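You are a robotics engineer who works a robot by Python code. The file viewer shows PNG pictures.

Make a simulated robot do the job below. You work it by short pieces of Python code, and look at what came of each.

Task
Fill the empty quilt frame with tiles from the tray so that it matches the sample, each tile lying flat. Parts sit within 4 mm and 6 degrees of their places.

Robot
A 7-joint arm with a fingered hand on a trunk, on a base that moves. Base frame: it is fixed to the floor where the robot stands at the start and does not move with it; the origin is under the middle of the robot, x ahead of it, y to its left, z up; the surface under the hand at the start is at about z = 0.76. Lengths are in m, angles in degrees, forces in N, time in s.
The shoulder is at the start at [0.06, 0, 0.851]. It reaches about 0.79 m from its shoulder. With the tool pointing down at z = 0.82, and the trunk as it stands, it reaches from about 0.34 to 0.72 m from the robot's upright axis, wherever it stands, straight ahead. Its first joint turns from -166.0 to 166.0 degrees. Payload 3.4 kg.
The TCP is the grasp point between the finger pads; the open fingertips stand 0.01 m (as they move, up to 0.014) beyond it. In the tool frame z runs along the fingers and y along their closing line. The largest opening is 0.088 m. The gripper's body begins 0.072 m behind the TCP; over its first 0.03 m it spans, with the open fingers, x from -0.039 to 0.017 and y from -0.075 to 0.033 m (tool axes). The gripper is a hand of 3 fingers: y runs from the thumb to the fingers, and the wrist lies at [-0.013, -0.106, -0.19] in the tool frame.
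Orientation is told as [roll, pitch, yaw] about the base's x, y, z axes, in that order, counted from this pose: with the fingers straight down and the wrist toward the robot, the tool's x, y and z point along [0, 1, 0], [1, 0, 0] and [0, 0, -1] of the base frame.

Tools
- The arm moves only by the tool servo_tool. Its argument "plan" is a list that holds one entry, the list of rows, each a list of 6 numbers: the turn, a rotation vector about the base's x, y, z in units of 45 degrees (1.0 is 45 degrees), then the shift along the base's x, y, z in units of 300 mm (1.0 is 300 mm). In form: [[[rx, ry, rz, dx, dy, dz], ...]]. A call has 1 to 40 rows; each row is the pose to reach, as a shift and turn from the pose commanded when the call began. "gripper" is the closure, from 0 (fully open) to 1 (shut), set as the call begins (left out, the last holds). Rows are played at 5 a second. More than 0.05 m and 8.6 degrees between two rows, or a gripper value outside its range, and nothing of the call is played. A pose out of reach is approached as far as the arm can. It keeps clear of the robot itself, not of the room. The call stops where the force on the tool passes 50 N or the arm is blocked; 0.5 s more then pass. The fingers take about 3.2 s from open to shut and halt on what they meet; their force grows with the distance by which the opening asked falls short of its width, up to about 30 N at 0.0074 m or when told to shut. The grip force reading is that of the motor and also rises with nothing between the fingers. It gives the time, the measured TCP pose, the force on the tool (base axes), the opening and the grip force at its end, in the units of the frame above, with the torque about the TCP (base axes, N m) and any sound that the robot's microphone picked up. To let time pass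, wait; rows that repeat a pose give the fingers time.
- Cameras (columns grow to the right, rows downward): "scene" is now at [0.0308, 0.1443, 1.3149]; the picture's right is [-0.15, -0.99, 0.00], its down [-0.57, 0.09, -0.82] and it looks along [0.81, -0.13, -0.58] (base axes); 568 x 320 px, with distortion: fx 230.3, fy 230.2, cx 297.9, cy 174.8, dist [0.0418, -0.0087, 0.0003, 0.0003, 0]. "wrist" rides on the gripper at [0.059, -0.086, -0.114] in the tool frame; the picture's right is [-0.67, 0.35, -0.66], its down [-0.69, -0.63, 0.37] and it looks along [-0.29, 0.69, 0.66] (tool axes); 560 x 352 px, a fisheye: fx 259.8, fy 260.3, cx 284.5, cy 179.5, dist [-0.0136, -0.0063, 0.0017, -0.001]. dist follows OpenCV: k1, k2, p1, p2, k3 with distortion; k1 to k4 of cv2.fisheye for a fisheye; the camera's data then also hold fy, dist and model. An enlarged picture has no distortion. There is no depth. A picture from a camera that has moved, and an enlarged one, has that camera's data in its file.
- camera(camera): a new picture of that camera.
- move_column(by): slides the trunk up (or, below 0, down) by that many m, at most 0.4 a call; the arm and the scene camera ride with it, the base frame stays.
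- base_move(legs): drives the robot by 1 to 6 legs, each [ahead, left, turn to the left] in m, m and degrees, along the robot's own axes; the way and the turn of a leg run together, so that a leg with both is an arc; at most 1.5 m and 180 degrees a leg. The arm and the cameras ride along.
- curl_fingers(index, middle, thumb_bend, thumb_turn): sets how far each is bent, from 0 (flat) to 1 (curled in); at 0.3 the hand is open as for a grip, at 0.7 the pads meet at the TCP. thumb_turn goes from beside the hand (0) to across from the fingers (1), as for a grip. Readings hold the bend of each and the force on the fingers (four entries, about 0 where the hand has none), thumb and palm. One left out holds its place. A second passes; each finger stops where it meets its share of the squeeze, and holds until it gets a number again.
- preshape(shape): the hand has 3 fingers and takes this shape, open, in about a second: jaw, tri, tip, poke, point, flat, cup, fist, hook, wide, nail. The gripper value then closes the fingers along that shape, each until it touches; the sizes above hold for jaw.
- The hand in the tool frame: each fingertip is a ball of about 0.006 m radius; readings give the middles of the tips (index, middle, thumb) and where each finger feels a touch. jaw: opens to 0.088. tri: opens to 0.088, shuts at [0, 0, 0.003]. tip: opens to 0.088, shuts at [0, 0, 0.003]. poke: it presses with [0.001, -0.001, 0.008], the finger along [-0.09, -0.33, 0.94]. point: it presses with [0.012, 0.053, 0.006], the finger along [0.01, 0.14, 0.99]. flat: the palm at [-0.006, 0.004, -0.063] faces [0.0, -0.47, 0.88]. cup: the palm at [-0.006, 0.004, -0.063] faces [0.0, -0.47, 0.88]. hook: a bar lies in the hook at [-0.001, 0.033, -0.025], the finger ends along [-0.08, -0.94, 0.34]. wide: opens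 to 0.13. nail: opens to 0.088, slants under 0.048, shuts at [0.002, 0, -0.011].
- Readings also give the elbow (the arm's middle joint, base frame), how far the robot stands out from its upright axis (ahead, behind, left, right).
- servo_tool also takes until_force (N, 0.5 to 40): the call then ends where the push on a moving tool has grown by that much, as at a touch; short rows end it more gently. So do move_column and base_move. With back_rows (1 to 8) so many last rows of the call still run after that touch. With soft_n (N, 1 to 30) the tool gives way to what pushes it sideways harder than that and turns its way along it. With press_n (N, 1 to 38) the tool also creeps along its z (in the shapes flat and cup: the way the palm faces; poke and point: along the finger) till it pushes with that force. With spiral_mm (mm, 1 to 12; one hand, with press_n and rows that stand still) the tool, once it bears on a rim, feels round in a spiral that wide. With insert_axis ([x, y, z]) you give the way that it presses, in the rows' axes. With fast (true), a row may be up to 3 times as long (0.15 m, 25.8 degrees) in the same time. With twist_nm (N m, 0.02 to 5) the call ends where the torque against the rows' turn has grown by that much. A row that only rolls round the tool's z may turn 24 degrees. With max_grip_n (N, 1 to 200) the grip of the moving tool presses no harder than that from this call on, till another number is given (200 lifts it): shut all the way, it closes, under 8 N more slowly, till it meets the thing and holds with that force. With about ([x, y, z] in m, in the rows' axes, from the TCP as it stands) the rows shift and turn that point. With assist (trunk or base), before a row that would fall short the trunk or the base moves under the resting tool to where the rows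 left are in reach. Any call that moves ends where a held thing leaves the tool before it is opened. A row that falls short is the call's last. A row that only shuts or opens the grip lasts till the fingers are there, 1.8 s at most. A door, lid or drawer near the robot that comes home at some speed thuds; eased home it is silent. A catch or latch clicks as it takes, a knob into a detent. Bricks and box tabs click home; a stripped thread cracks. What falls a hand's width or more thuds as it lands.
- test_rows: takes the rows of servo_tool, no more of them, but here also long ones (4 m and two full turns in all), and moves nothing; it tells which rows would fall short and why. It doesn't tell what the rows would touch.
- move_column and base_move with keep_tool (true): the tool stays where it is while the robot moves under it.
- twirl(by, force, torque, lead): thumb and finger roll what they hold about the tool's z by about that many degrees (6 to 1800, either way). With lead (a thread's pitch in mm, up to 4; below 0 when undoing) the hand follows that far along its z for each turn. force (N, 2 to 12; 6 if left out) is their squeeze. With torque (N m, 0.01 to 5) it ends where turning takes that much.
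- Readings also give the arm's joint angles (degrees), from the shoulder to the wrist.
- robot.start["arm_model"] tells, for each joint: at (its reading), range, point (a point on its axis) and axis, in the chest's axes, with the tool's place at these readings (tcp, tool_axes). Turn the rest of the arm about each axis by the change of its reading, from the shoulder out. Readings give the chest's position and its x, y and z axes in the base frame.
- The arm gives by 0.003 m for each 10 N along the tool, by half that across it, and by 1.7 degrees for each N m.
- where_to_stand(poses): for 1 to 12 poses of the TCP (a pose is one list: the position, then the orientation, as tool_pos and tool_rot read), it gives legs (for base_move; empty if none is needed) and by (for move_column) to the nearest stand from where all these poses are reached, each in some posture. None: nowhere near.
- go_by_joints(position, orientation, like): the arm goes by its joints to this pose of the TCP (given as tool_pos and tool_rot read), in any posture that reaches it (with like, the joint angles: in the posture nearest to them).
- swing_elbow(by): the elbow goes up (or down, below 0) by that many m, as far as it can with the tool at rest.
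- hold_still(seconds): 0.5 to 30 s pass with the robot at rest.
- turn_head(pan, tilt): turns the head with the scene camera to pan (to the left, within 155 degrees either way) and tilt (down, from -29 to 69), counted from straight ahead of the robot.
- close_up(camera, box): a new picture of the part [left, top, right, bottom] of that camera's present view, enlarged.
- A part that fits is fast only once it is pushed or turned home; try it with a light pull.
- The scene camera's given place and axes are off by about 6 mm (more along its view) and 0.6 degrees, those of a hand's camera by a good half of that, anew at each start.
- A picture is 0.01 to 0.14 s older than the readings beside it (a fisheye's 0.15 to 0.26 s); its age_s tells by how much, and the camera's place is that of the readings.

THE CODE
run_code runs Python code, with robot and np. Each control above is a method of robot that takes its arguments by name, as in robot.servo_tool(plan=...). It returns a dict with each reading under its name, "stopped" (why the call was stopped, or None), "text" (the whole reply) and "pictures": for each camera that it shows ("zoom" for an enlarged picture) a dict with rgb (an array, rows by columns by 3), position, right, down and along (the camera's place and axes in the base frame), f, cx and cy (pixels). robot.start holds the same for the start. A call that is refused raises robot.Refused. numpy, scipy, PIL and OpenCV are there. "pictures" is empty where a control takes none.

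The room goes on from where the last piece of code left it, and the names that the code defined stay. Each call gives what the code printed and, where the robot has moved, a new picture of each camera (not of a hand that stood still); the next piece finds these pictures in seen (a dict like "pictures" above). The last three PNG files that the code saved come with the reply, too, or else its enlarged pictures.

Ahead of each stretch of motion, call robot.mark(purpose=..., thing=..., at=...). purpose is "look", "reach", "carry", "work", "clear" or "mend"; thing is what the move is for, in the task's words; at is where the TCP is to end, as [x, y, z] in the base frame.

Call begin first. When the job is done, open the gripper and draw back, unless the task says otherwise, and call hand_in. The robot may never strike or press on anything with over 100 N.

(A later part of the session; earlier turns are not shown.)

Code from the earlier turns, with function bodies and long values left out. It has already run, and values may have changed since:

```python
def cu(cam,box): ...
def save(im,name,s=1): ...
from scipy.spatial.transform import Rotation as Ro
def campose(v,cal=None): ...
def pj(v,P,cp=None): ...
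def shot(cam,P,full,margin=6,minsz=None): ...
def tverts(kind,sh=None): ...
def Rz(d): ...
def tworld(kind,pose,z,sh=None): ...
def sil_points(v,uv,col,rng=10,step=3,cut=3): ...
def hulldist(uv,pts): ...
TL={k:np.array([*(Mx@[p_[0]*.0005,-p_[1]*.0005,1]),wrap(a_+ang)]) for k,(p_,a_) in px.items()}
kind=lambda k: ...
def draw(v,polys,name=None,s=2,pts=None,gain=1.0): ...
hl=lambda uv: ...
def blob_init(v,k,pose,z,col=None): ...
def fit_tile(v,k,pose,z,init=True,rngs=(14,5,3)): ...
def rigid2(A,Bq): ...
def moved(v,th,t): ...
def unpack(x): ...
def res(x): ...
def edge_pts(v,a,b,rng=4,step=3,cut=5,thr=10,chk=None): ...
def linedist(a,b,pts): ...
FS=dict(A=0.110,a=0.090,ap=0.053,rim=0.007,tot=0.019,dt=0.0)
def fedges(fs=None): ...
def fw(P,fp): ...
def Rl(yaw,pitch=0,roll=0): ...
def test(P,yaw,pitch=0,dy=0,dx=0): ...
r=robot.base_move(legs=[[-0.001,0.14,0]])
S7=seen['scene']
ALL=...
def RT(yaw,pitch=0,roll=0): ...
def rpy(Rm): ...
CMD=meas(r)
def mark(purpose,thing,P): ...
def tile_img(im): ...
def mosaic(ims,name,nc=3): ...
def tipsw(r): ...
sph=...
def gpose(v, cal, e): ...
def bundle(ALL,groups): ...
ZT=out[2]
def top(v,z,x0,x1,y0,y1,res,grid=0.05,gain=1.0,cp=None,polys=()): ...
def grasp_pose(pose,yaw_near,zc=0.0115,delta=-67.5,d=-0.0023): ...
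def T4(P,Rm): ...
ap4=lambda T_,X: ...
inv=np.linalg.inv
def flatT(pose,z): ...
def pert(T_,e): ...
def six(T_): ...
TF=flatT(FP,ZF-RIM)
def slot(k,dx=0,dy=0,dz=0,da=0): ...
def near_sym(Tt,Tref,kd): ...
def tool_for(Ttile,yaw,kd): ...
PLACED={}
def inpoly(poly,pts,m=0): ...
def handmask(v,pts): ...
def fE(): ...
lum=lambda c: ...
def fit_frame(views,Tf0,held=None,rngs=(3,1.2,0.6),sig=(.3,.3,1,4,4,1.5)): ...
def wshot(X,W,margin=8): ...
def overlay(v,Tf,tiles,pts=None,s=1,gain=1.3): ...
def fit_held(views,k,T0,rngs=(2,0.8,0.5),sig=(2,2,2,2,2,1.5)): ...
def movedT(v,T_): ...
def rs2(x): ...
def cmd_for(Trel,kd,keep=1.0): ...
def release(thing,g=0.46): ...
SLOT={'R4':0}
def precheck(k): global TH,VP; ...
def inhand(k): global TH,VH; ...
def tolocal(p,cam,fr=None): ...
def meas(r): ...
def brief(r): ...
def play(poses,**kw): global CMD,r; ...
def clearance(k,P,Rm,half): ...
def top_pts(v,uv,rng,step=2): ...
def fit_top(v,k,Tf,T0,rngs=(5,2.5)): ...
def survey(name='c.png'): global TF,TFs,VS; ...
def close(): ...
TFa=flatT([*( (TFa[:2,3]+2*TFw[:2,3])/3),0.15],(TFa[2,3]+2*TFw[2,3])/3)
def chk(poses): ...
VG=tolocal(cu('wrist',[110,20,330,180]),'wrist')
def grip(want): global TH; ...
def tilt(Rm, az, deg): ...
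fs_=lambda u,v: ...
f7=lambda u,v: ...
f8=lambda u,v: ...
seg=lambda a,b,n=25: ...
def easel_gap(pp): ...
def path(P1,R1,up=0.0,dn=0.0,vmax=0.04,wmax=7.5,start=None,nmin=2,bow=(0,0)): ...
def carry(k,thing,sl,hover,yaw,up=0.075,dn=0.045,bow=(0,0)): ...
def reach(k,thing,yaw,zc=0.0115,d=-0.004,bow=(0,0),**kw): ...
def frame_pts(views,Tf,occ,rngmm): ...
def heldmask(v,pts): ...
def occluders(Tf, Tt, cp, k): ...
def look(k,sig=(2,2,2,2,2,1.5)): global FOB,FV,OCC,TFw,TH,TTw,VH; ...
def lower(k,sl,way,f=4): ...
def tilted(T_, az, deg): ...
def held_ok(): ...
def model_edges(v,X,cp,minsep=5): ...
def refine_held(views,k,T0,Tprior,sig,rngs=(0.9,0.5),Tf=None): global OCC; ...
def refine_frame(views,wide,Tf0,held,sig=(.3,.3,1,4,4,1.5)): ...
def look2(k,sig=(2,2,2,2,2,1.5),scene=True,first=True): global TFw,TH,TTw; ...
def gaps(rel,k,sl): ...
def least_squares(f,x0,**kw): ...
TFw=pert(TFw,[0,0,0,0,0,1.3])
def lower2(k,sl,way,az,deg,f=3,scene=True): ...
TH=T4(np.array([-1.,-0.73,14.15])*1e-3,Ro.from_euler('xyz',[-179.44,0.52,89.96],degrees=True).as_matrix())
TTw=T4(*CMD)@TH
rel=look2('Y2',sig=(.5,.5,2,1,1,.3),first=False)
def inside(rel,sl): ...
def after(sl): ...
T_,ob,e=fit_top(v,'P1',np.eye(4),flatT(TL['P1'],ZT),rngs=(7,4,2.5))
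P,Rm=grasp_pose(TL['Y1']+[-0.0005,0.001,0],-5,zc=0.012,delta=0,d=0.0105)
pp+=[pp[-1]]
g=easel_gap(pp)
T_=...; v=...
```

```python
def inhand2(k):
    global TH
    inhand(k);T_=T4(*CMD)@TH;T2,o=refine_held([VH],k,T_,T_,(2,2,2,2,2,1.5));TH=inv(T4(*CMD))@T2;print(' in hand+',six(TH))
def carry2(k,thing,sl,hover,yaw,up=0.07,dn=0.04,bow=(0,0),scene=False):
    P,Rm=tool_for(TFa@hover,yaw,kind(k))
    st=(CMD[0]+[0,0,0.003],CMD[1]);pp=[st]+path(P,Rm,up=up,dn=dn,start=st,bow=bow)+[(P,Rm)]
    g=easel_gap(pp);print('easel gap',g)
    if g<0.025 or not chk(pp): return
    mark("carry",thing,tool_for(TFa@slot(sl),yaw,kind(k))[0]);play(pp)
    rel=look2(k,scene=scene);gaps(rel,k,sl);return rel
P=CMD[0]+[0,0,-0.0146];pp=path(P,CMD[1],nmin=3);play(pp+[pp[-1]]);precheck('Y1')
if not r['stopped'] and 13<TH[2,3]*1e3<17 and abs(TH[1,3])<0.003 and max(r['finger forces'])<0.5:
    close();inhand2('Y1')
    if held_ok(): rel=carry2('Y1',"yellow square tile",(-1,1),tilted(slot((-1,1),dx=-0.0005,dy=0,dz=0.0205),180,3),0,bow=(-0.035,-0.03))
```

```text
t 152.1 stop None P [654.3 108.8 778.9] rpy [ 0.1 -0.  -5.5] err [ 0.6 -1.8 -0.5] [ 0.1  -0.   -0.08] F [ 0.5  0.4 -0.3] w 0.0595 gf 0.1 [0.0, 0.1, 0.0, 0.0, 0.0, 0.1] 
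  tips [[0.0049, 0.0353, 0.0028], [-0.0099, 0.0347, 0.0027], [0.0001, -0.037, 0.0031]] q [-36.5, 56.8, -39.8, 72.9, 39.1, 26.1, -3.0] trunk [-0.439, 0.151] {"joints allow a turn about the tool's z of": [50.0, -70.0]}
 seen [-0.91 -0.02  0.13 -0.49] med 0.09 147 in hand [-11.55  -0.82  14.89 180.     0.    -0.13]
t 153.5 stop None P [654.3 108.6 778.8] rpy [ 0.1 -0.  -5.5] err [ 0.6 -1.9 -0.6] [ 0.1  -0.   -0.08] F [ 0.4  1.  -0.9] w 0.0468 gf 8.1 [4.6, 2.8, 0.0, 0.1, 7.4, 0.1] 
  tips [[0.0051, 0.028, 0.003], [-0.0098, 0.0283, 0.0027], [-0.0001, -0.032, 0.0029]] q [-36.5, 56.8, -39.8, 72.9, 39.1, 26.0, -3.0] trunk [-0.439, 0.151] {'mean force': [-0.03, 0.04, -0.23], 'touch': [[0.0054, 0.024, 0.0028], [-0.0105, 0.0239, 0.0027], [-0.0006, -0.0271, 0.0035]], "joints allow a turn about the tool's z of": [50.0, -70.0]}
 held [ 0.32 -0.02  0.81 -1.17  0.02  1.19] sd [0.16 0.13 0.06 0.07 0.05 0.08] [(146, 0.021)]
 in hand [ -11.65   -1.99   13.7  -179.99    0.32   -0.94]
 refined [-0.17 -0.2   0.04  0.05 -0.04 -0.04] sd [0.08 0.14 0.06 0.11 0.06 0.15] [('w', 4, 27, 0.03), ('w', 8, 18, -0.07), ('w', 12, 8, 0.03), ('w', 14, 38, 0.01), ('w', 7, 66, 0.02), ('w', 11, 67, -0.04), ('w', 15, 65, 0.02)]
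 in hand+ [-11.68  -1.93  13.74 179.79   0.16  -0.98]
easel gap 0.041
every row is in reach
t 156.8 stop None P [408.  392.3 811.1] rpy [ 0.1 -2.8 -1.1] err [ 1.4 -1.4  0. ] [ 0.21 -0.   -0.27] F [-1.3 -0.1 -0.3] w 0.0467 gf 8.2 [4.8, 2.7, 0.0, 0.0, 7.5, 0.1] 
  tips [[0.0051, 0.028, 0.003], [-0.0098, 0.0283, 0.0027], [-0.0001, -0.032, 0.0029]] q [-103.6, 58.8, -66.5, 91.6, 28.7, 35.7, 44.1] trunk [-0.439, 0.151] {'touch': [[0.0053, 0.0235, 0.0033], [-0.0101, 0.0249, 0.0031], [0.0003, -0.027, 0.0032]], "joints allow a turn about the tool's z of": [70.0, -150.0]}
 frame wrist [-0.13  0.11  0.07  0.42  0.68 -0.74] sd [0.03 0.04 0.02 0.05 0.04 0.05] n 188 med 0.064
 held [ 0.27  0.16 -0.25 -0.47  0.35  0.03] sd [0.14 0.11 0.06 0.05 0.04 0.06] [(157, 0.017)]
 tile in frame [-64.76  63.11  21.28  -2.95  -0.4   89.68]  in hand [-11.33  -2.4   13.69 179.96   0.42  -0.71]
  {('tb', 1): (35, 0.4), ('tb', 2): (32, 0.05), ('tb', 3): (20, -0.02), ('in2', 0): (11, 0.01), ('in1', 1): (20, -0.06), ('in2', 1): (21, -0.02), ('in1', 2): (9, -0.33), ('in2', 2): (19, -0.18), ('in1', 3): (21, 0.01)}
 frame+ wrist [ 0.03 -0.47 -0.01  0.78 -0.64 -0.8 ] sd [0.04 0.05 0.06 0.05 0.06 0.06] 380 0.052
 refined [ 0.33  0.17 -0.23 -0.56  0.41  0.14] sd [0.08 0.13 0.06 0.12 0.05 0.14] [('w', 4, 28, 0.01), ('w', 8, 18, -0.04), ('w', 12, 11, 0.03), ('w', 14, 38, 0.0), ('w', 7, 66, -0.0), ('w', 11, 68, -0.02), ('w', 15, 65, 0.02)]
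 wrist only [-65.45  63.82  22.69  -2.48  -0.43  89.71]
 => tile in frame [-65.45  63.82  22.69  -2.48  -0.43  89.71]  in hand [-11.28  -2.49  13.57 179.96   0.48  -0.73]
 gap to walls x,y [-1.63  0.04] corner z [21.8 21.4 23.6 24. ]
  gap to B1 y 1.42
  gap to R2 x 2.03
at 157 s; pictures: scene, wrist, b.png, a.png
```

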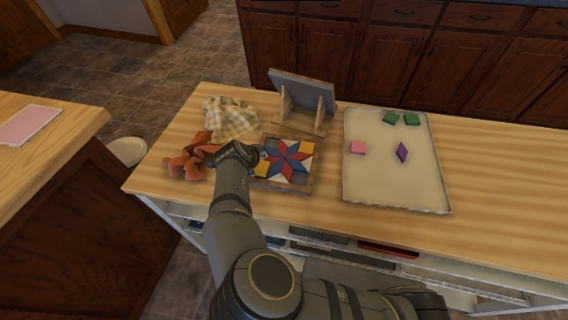

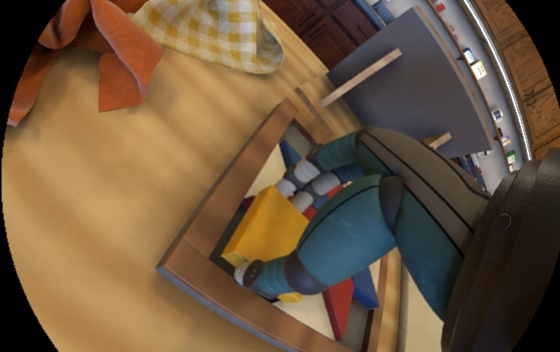

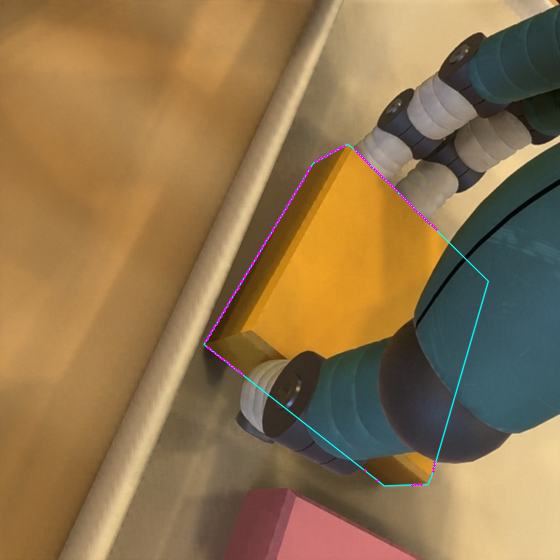

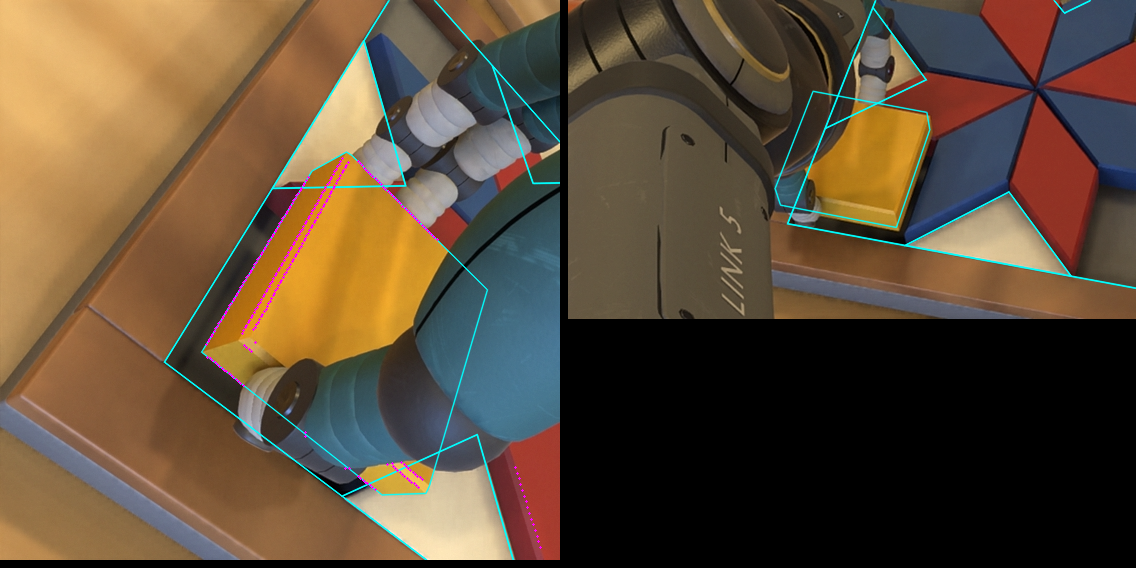

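```python
def with_scene(k,rel,name='c.png'):
    # the wrist view fixes the tile along a ray; the scene view fixes how far along it
    V_=tverts(kind(k));vs=shot('scene',ap4(TF@rel,V_),S7,minsz=[76,43])
    Ts,o3=refine_frame([vs],[vs],TFs,ap4(TFs@rel,V_),sig=(.01,.01,.02,.3,.3,.01));cp=campose(vs)
    d=rel[:3,3]-ap4(inv(TFw),campose(VH)[1])[0];d/=np.linalg.norm(d);x=np.zeros(3);sc=np.linalg.norm(cp[1]-Ts[:3,3])/vs['f']*1e3
    for rng in (6,3):
        X=ap4(Ts@pert(rel,[0,0,0,*x]),V_);uv=pj(vs,X,cp);pts=sil_points(vs,uv,k[0],rng,step=1.5);pts=pts[~handmask(movedT(vs,TFw@inv(Ts)),pts)]
        if rel[2,3]<0.0165:
            for Y in occluders(Ts,Ts@rel,cp,k): pts=pts[~inpoly(hl(pj(vs,Y)),pts,4)] if len(pts) else pts
        def rs(x):
            e=hulldist(pj(vs,ap4(Ts@pert(rel,[0,0,0,*x]),V_),cp),pts)*sc/0.3
            return np.r_[0.35*np.sign(e)*np.sqrt(np.log1p(e**2)),(x-d*(d@x))/0.25,d@x/2]
        s=least_squares(rs,x);x=s.x
    out=pert(rel,[0,0,0,*x]);print(' scene shift',x.round(2),len(pts),'->',six(out))
    draw(vs,[hl(pj(vs,ap4(Ts@out,V_)))],name,2,pts,1.3);return out
rel=with_scene('Y1',rel);gaps(rel,'Y1',(-1,1))
```

```text
frame+ scene [-0.   -0.    0.    0.01  0.02  0.  ] sd [0.01 0.01 0.02 0.04 0.08 0.01] 103 0.033
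 scene shift [ 0.98 -1.08 -2.  ] 68 -> [-64.46  62.73  20.7   -2.48  -0.43  89.71]
 gap to walls x,y [-0.65  1.12] corner z [19.8 19.4 21.6 22. ]
  gap to B1 y 0.34
  gap to R2 x 1.05
at 157 s; pictures: c.png
```

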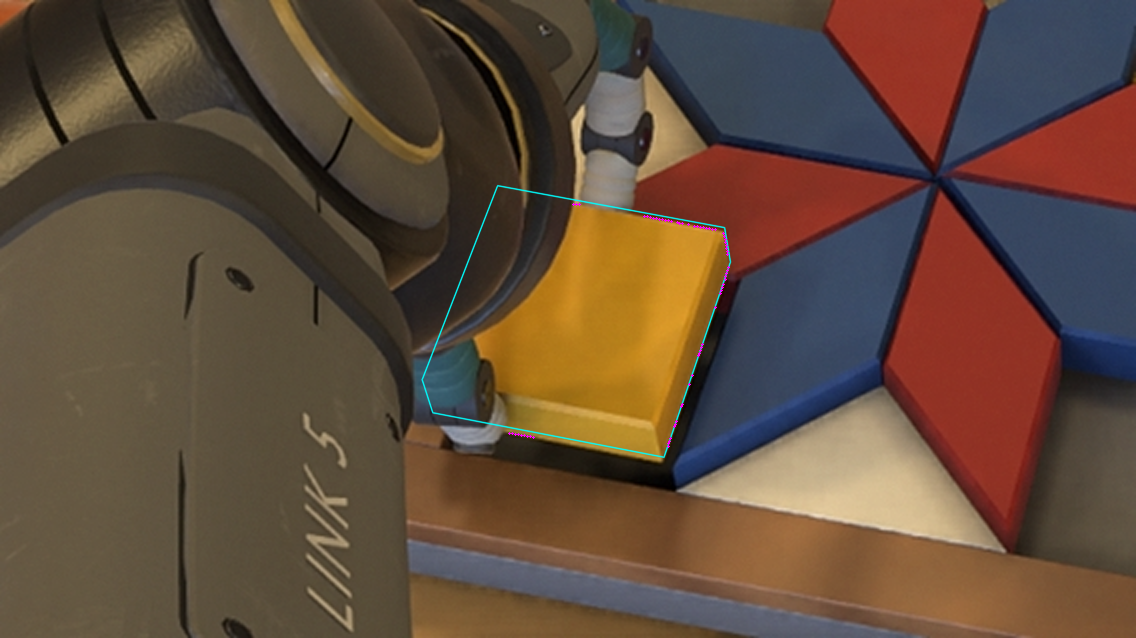

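```python
def sink(k,sl,steps):
    global TTw,TFw,TH
    tg=[(CMD[0]+np.array(s_)*1e-3,CMD[1]) for s_ in steps];play(tg+[tg[-1]],until_force=3)
    TH0=TH.copy();look(k,sig=(.3,.3,.3,.2,.2,.2));Tp=T4(*CMD)@TH0
    TTw,oh=refine_held([VH],k,Tp,Tp,(.5,.5,2,1,1,.3),Tf=TFw);TH=inv(T4(*CMD))@TTw;rel=inv(TFw)@TTw;print(' wrist',six(rel))
    save(overlay(VH,TFw,[ap4(TTw,tverts(kind(k)))],np.vstack([o[4] for o in oh]),s=2),'a.png');return rel
rel=sink('Y1',(-1,1),[(1.0,0,-3.5),(1.2,0,-8),(1.9,-0.1,-11.3)])
rel2=with_scene('Y1',rel);gaps(rel2,'Y1',(-1,1))
```

```text
t 157.9 stop None P [409.4 392.7 800.7] rpy [ 0.2 -2.8 -1.2] err [ 0.8 -0.9  0.9] [ 0.31 -0.   -0.37] F [-0.9  0.2  1.7] w 0.0467 gf 8.2 [4.8, 4.4, 0.0, 0.0, 7.5, 0.0] 
  tips [[0.0051, 0.028, 0.003], [-0.0098, 0.0283, 0.0027], [-0.0001, -0.032, 0.0029]] q [-103.4, 60.7, -66.6, 91.6, 31.5, 34.9, 42.9] trunk [-0.439, 0.151] {'touch': [[0.0056, 0.024, 0.0034], [-0.0091, 0.0243, 0.0064], [-0.0005, -0.0271, 0.0031]], "joints allow a turn about the tool's z of": [70.0, -150.0]}
 frame wrist [-0.23  0.16 -0.03  0.74 -0.38  0.29] sd [0.02 0.03 0.03 0.05 0.04 0.05] n 171 med 0.052
 held [-0.12 -0.03  0.01  0.02 -0.04 -0.03] sd [0.15 0.18 0.09 0.05 0.04 0.06] [(118, 0.025)]
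 tile in frame [-63.34  63.98   9.1   -3.02  -0.44  89.82]  in hand [-11.31  -2.47  13.6  179.93   0.36  -0.75]
  {('tb', 1): (31, 0.06), ('tb', 2): (30, 0.05), ('tb', 3): (22, -0.0), ('in2', 0): (13, 0.0), ('in1', 1): (20, -0.48), ('in2', 1): (14, -0.08), ('in1', 2): (4, -0.46), ('in2', 2): (17, -0.07), ('in1', 3): (20, -0.01)}
 refined [-0.07  0.02 -0.04 -0.08  0.02  0.1 ] sd [0.08 0.12 0.06 0.1  0.05 0.12] [('w', 4, 28, -0.0), ('w', 8, 19, -0.03), ('w', 12, 11, 0.05), ('w', 14, 38, 0.0), ('w', 7, 65, -0.01), ('w', 11, 68, -0.02), ('w', 15, 65, 0.02)]
 wrist [-63.44  64.05   9.22  -2.97  -0.49  89.77]
 frame+ scene [ 0.   -0.   -0.    0.07 -0.01  0.  ] sd [0.01 0.01 0.02 0.04 0.08 0.01] 97 0.048
 scene shift [ 0.98 -0.8  -1.3 ] 7 -> [-62.46  63.25   7.92  -2.97  -0.49  89.77]
 gap to walls x,y [1.38 0.63] corner z [6.8 6.4 9.  9.5]
  gap to B1 y 0.87
  gap to R2 x -0.91
at 158 s; pictures: scene, wrist, a.png, c.png
```

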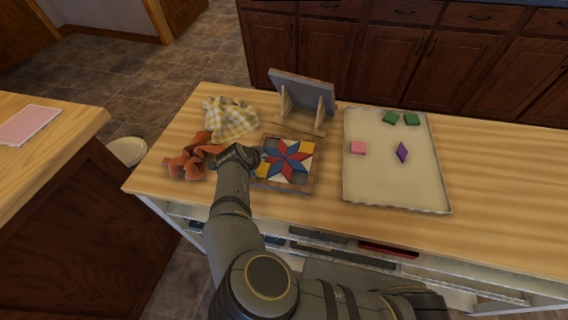

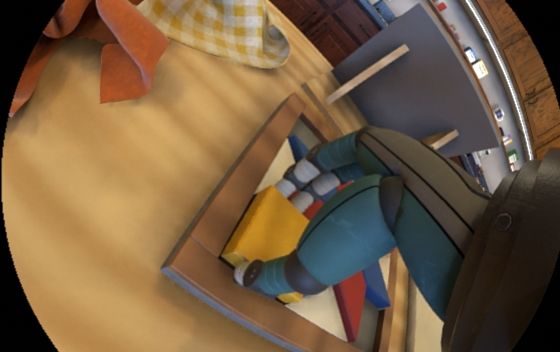

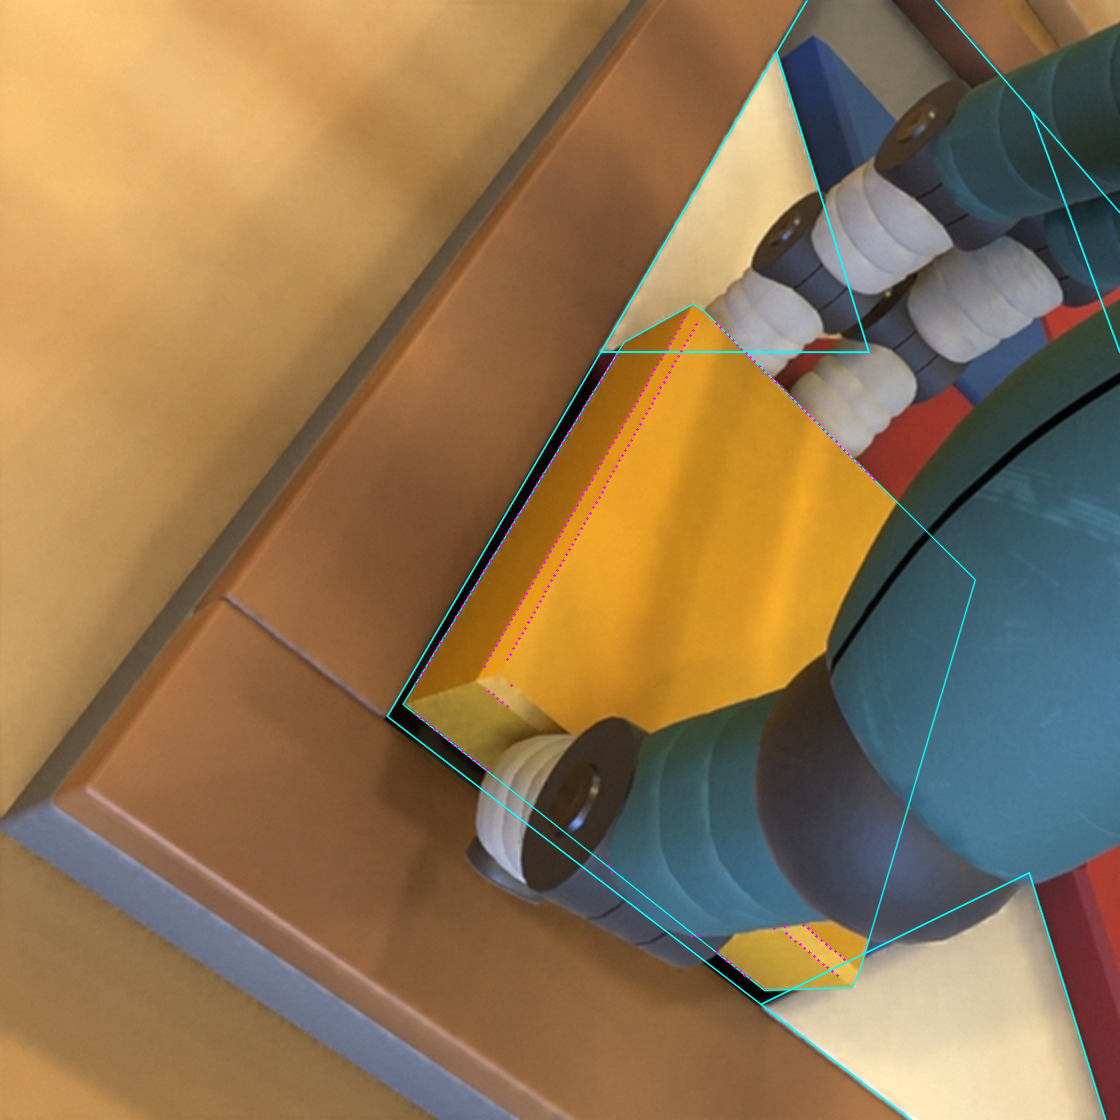

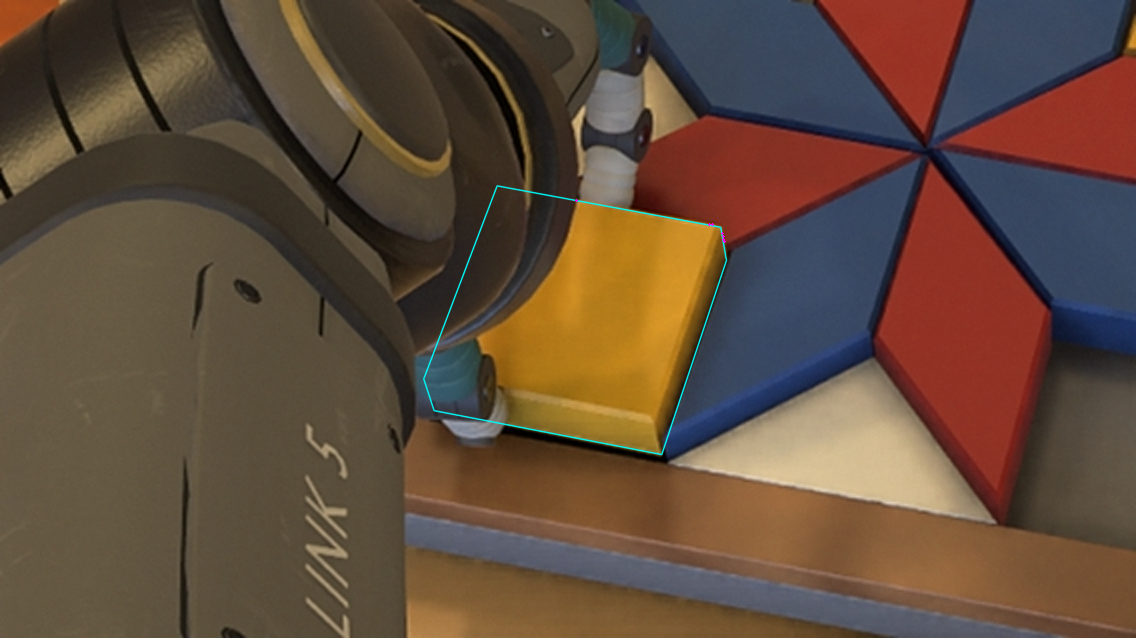

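```python
release("yellow square tile",0.33);after((-1,1))
print(TL['G1'],TL['G2'])
save(top(VG,0.778,0.70,0.86,-0.20,0.04,0.0002,grid=0.01,gain=1.3,polys=[tworld('S',TL[k]+[-0.0016,0.0014,0],0)[4:8] for k in('G1','G2')]),'a.png')
```

```text
t 159.3 stop None P [409.2 392.4 800.2] rpy [ 0.2 -2.8 -1.2] err [ 0.7 -1.1  0.4] [ 0.31 -0.   -0.37] F [-0.2 -0.5 -0.5] w 0.06 gf 0.1 [0.1, 0.2, 0.0, 0.0, 0.0, 0.0] 
  tips [[0.0048, 0.0349, 0.0037], [-0.0088, 0.0374, 0.003], [-0.0007, -0.0361, 0.0029]] q [-103.4, 60.7, -66.5, 91.7, 31.5, 34.9, 42.9] trunk [-0.439, 0.151] {'mean force': [0.13, 0.1, 0.63], "joints allow a turn about the tool's z of": [70.0, -150.0]}
[  0.7742  -0.1139 100.9832] [ 0.7662 -0.0351 67.2694]
at 159 s; pictures: scene, wrist, c.png, a.png
```

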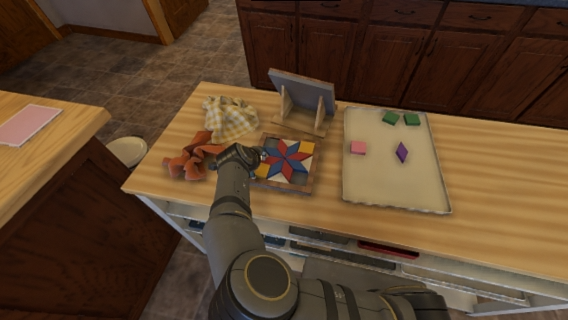

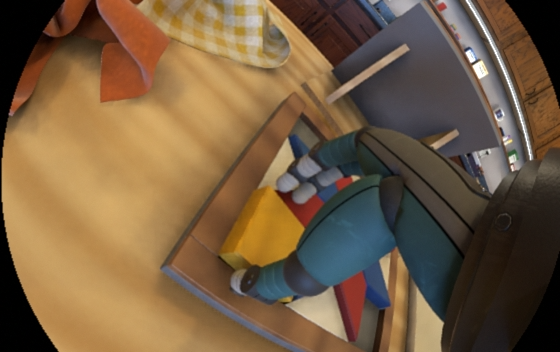

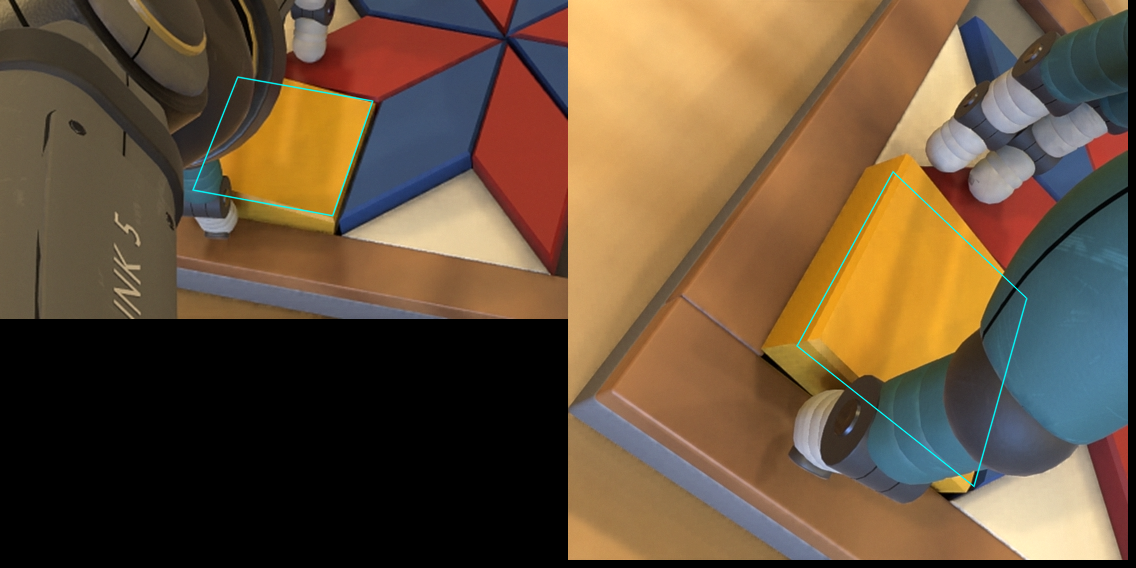

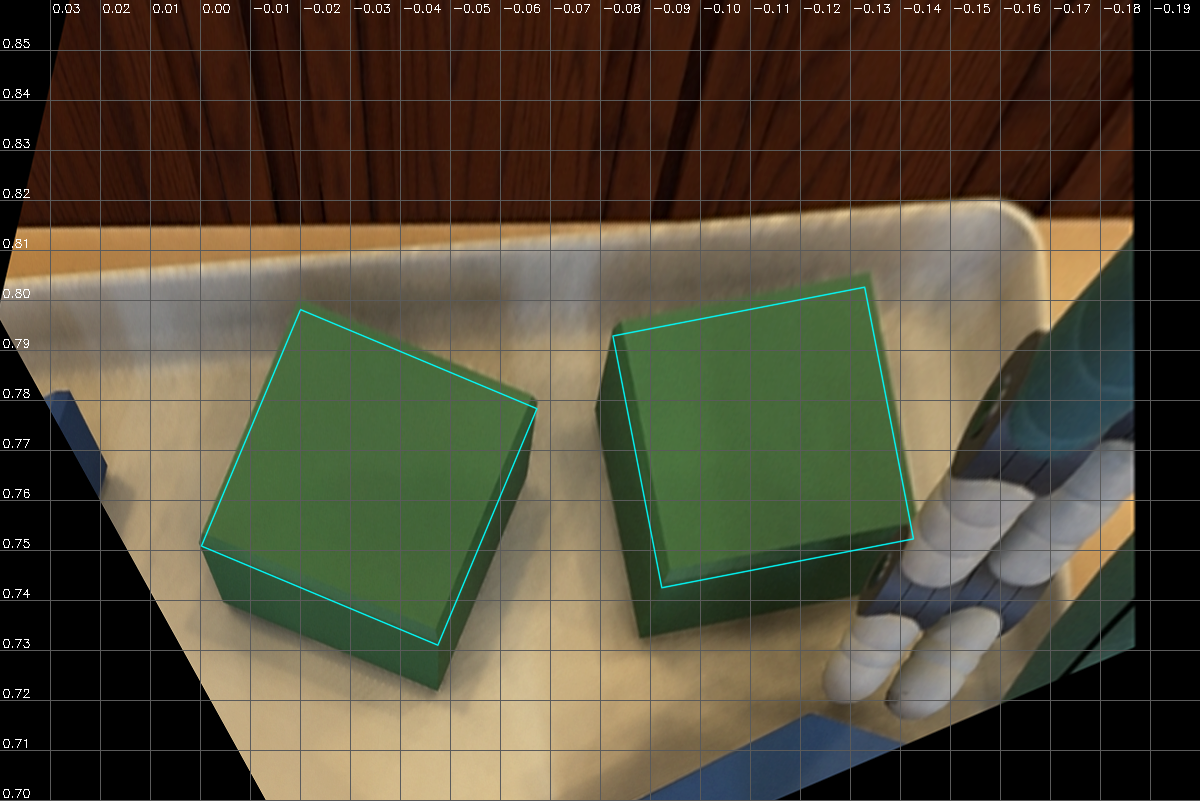

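```python
VH=tolocal(cu('wrist',[195,170,325,310]),'wrist')
T0=TFw@tilted(slot((-1,1),0,0.001,0.0035),-90,7.5)
T1,o=fit_held([VH],'Y1',T0,rngs=(3,1.5,0.6),sig=(3,3,3,2,2,.5));T2,oh=refine_held([VH],'Y1',T1,T0,(3,3,3,2,2,.5),rngs=(0.9,0.6,0.45))
rel=inv(TFw)@T2;print(six(inv(TFw)@T1),six(rel));gaps(rel,'Y1',(-1,1))
save(overlay(VH,TFw,[ap4(T2,tverts('S'))],np.vstack([o[4] for o in oh]),s=2),'a.png')
z=tolocal(cu('wrist',[210,225,260,275]),'wrist');draw(z,[],'b.png',1.5,gain=1.5)
print('tips in frame',ap4(inv(TFw),tipsw(r))*1e3)
```

```text
held [ 3.12 -2.41  1.46 -0.26  2.68  0.54] sd [0.29 0.42 0.16 0.22 0.08 0.26] [(137, 0.013)]
 refined [ 1.98 -1.23  1.03 -0.87  2.67  1.32] sd [0.06 0.13 0.07 0.09 0.05 0.1 ] [('w', 4, 88, 0.01), ('w', 8, 90, -0.03), ('w', 12, 67, 0.02), ('w', 5, 32, -0.15), ('w', 9, 10, 0.35), ('w', 14, 6, 0.02), ('w', 15, 53, -0.02)]
[-63.66  67.08   4.05  10.58  -2.47   1.4 ] [-64.27  67.08   4.82   9.47  -1.25   1.01]
 gap to walls x,y [-0.85 -2.95] corner z [9.6 8.5 0.  1.1]
  gap to B1 y 4.49
  gap to R2 x 0.4
tips in frame [[-26.2714  79.4594  20.9439]
 [-24.0372  65.8187  21.7438]
 [-97.2998  75.1449  18.072 ]]
at 159 s; pictures: a.png, b.png
```

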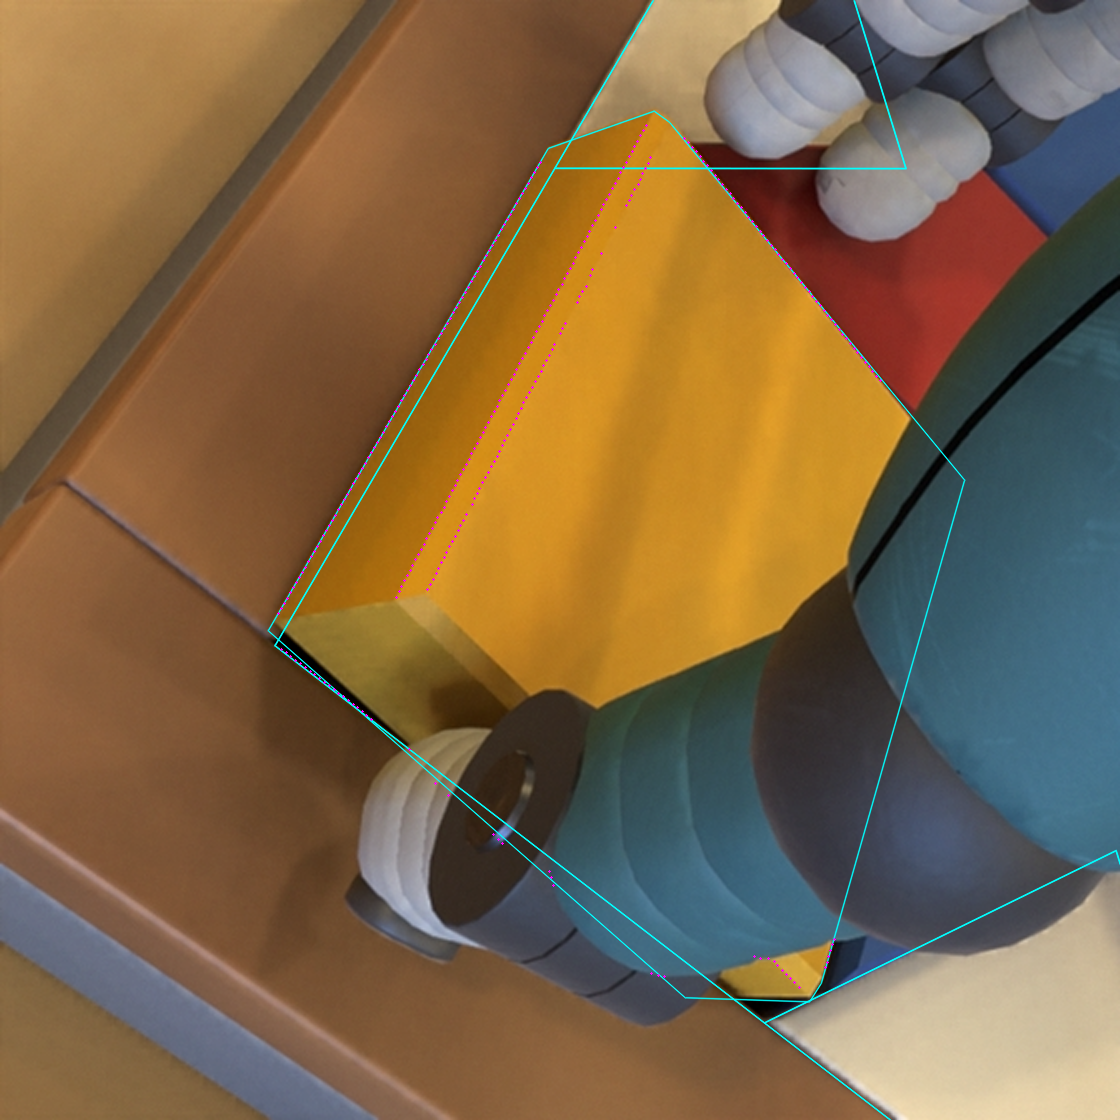

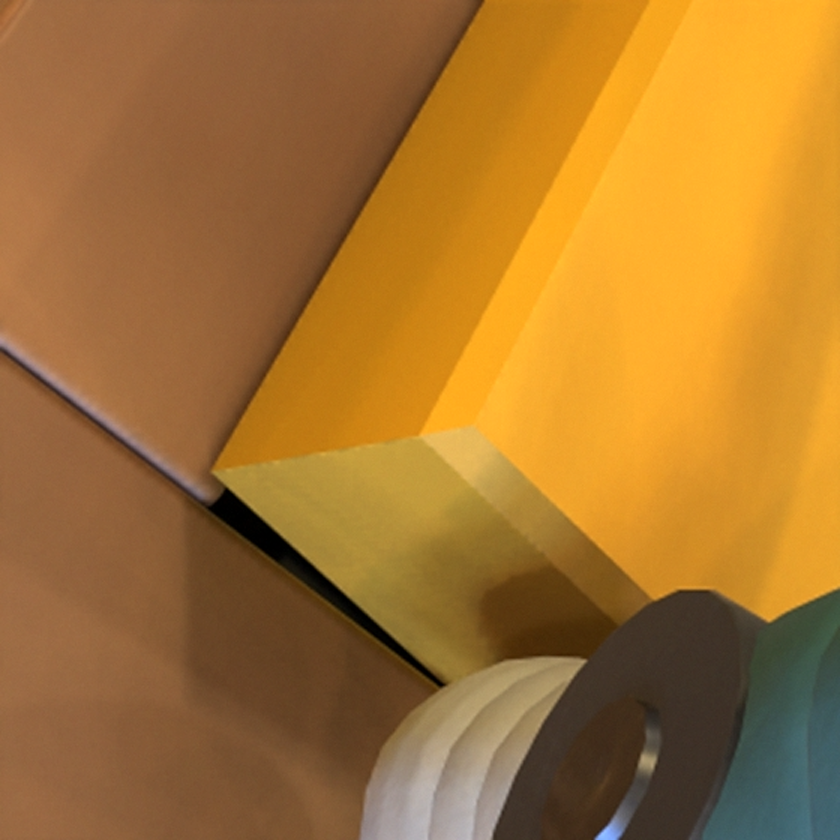

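```python
way=[(-2,10,2),(-1,22,2),(9,28.5,1.5),(23,28,-1),(32,25.5,-2),(33,22,-2),(33,19.8,-2),(33,18.1,-2),(33,18.1,-2)]
tg=[(CMD[0]+np.array(w_)*1e-3,CMD[1]) for w_ in way]
mark("mend","yellow square tile",tg[-1][0]);play(tg);after((-1,1))
```

```text
t 161.6 stop None P [442.6 410.8 798.3] rpy [ 0.2 -2.8 -1.2] err [ 1.1 -0.8  0.5] [ 0.31 -0.   -0.37] F [0.5 0.9 1. ] w 0.0595 gf 0.0 [0.0, 0.1, 0.0, 0.1, 0.3, 0.1] 
  tips [[0.0048, 0.0349, 0.0037], [-0.0088, 0.0368, 0.0029], [-0.0007, -0.0361, 0.0029]] q [-94.8, 64.3, -64.0, 80.5, 31.4, 38.0, 43.2] trunk [-0.439, 0.151] {'touch': [None, None, [-0.005, -0.0375, 0.0058]], "joints allow a turn about the tool's z of": [50.0, -130.0]}
at 162 s; pictures: scene, wrist, c.png
```

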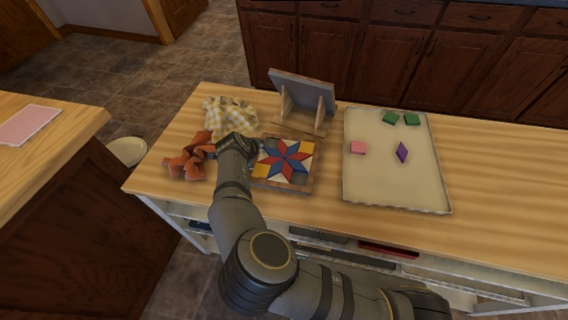

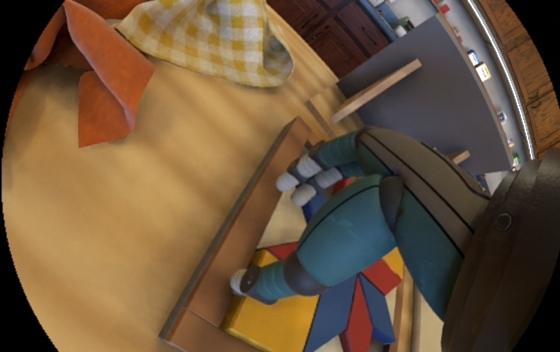

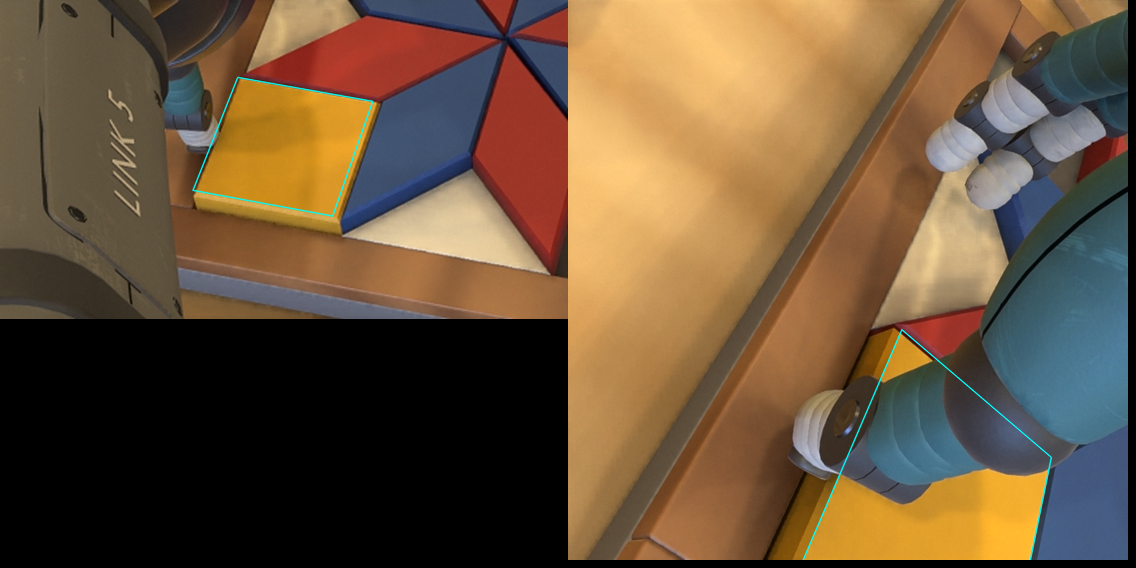

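```python
import inspect
PLACED['Y1']=slot((-1,1));SLOT['Y1']=(-1,1)
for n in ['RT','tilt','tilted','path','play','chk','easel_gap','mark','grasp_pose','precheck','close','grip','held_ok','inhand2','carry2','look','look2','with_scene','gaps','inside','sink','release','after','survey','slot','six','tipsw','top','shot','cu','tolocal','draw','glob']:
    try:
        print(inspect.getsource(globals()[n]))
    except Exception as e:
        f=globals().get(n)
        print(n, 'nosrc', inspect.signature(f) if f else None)
print(CMD)
```

```text
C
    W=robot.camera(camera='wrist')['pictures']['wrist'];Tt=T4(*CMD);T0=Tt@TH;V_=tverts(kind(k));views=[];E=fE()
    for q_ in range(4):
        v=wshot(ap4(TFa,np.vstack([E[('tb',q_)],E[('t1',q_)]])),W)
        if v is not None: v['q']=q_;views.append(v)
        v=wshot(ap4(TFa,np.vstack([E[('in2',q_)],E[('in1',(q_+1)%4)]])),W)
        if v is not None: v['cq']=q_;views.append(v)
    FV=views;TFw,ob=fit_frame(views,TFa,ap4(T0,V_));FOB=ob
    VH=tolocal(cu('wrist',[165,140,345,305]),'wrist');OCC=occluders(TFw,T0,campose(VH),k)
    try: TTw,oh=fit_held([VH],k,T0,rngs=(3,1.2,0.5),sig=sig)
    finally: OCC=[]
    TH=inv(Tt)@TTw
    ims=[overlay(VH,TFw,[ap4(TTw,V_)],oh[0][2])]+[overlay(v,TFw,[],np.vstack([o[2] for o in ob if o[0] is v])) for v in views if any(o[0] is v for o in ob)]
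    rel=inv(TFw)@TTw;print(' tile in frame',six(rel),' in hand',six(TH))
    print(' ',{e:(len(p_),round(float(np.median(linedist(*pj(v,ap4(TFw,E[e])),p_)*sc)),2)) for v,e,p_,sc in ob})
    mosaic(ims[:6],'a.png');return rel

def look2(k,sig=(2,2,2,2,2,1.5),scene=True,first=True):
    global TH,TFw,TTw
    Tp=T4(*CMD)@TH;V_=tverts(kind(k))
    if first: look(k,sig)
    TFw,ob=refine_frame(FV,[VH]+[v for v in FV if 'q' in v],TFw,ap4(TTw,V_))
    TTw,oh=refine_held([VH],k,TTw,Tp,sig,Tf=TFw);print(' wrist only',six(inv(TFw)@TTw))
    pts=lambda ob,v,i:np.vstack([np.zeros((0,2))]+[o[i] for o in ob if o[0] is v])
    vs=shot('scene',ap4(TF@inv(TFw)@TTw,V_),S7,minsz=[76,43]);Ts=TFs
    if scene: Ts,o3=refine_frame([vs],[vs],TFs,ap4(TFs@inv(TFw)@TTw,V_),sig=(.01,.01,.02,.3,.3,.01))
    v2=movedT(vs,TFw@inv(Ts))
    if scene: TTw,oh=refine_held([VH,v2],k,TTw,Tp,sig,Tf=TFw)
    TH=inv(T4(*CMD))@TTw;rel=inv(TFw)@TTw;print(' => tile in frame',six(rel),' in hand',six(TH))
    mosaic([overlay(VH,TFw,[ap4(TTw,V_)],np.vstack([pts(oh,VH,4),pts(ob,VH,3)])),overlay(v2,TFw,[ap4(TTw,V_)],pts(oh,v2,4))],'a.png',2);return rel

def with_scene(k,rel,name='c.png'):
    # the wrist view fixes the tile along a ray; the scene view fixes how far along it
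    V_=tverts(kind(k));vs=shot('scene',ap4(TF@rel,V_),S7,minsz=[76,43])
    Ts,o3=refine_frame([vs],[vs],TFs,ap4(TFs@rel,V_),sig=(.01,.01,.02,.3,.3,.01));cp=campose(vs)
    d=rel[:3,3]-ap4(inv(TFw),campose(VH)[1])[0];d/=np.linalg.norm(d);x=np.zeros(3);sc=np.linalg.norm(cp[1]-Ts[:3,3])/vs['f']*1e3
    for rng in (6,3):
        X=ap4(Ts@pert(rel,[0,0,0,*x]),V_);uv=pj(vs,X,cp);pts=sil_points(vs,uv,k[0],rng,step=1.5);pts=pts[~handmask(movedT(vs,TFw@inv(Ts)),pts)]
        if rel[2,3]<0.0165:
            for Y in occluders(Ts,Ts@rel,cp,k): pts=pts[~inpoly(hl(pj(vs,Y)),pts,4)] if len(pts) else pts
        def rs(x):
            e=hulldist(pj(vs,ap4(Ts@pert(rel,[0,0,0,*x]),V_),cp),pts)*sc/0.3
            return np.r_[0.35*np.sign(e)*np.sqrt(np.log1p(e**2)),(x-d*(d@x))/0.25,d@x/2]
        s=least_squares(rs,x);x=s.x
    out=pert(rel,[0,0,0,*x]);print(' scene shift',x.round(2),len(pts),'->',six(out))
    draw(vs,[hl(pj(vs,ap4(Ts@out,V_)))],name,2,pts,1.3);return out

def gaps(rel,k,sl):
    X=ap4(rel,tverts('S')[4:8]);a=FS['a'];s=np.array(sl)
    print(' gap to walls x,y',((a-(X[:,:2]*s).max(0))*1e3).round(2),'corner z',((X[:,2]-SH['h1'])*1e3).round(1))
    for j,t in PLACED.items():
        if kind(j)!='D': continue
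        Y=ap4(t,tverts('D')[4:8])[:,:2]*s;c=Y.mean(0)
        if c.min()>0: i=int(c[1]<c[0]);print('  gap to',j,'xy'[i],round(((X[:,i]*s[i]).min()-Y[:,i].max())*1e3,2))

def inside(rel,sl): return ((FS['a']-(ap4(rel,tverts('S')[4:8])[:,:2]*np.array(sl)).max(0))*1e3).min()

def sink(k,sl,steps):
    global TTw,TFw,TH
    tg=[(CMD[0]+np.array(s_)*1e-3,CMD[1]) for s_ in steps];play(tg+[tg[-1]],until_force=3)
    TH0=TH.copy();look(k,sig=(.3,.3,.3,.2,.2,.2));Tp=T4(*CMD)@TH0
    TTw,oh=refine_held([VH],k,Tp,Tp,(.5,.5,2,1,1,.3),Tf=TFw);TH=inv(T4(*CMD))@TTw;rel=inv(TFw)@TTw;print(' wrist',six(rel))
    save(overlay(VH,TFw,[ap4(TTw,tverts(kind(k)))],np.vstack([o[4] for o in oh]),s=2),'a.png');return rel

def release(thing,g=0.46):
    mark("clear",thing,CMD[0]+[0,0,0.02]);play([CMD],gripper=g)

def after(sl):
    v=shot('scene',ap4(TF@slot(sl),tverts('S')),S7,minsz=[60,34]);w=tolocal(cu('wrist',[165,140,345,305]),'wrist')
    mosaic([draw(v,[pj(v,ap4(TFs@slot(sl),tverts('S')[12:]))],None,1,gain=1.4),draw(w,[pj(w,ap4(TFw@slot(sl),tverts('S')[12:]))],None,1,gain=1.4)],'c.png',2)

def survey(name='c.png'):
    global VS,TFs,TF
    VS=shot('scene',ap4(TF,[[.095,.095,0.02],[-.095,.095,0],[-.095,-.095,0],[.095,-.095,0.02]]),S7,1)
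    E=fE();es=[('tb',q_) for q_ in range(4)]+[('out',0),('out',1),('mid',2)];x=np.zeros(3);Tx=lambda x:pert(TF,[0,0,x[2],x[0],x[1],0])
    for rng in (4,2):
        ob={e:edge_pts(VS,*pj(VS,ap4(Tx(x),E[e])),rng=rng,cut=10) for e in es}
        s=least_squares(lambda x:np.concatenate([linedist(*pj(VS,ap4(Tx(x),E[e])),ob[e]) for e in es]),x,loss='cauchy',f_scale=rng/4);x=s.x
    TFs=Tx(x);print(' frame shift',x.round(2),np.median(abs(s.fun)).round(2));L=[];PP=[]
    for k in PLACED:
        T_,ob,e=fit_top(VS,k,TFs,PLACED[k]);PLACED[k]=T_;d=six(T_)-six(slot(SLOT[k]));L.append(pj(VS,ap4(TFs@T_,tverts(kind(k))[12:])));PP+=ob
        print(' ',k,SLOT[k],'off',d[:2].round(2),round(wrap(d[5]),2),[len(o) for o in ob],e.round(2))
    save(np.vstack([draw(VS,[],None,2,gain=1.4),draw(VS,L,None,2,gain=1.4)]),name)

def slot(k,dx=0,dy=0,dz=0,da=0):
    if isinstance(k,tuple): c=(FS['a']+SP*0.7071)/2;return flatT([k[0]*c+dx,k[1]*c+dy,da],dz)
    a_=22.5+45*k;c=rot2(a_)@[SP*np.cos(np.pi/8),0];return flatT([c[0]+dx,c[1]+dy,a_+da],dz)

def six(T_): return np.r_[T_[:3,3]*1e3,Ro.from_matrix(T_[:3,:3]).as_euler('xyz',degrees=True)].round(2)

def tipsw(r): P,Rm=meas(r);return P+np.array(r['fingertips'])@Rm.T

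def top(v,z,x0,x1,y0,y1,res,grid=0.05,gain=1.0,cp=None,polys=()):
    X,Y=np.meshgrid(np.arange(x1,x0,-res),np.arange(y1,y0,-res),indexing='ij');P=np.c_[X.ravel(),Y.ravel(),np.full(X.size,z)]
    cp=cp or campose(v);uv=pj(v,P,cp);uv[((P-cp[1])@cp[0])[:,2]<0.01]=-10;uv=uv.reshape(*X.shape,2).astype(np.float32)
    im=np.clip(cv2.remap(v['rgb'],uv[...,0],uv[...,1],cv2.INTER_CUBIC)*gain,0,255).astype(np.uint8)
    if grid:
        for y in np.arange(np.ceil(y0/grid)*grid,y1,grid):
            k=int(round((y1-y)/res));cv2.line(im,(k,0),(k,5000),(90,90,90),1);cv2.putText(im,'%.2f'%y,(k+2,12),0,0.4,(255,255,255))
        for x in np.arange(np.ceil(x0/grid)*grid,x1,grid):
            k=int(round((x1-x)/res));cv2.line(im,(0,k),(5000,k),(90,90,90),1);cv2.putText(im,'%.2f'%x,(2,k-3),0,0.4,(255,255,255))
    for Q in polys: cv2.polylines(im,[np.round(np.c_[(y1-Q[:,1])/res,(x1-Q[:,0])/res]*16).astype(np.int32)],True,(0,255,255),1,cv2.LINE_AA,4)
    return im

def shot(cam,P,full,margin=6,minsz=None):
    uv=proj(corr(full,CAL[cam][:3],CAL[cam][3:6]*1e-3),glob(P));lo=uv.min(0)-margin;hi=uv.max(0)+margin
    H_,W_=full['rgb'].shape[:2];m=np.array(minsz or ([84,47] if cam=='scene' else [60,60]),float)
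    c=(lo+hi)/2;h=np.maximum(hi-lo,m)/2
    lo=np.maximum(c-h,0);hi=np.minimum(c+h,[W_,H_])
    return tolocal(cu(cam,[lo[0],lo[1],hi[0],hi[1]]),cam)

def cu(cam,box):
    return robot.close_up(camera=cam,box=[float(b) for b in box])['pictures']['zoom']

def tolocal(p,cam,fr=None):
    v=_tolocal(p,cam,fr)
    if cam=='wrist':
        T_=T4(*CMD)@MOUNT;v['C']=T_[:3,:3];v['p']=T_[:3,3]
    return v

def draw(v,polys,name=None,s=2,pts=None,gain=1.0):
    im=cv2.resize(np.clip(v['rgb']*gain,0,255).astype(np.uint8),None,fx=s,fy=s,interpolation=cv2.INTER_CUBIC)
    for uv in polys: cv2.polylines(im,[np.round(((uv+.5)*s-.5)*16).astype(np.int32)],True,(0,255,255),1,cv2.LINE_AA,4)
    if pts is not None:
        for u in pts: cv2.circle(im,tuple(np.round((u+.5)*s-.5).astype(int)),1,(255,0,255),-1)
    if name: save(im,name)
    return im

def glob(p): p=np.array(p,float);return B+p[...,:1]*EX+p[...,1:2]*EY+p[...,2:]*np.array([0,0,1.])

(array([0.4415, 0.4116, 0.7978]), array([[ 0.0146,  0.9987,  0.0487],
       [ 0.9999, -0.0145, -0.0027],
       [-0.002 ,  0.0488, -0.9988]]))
at 162 s; pictures: none, as the robot has not moved
```

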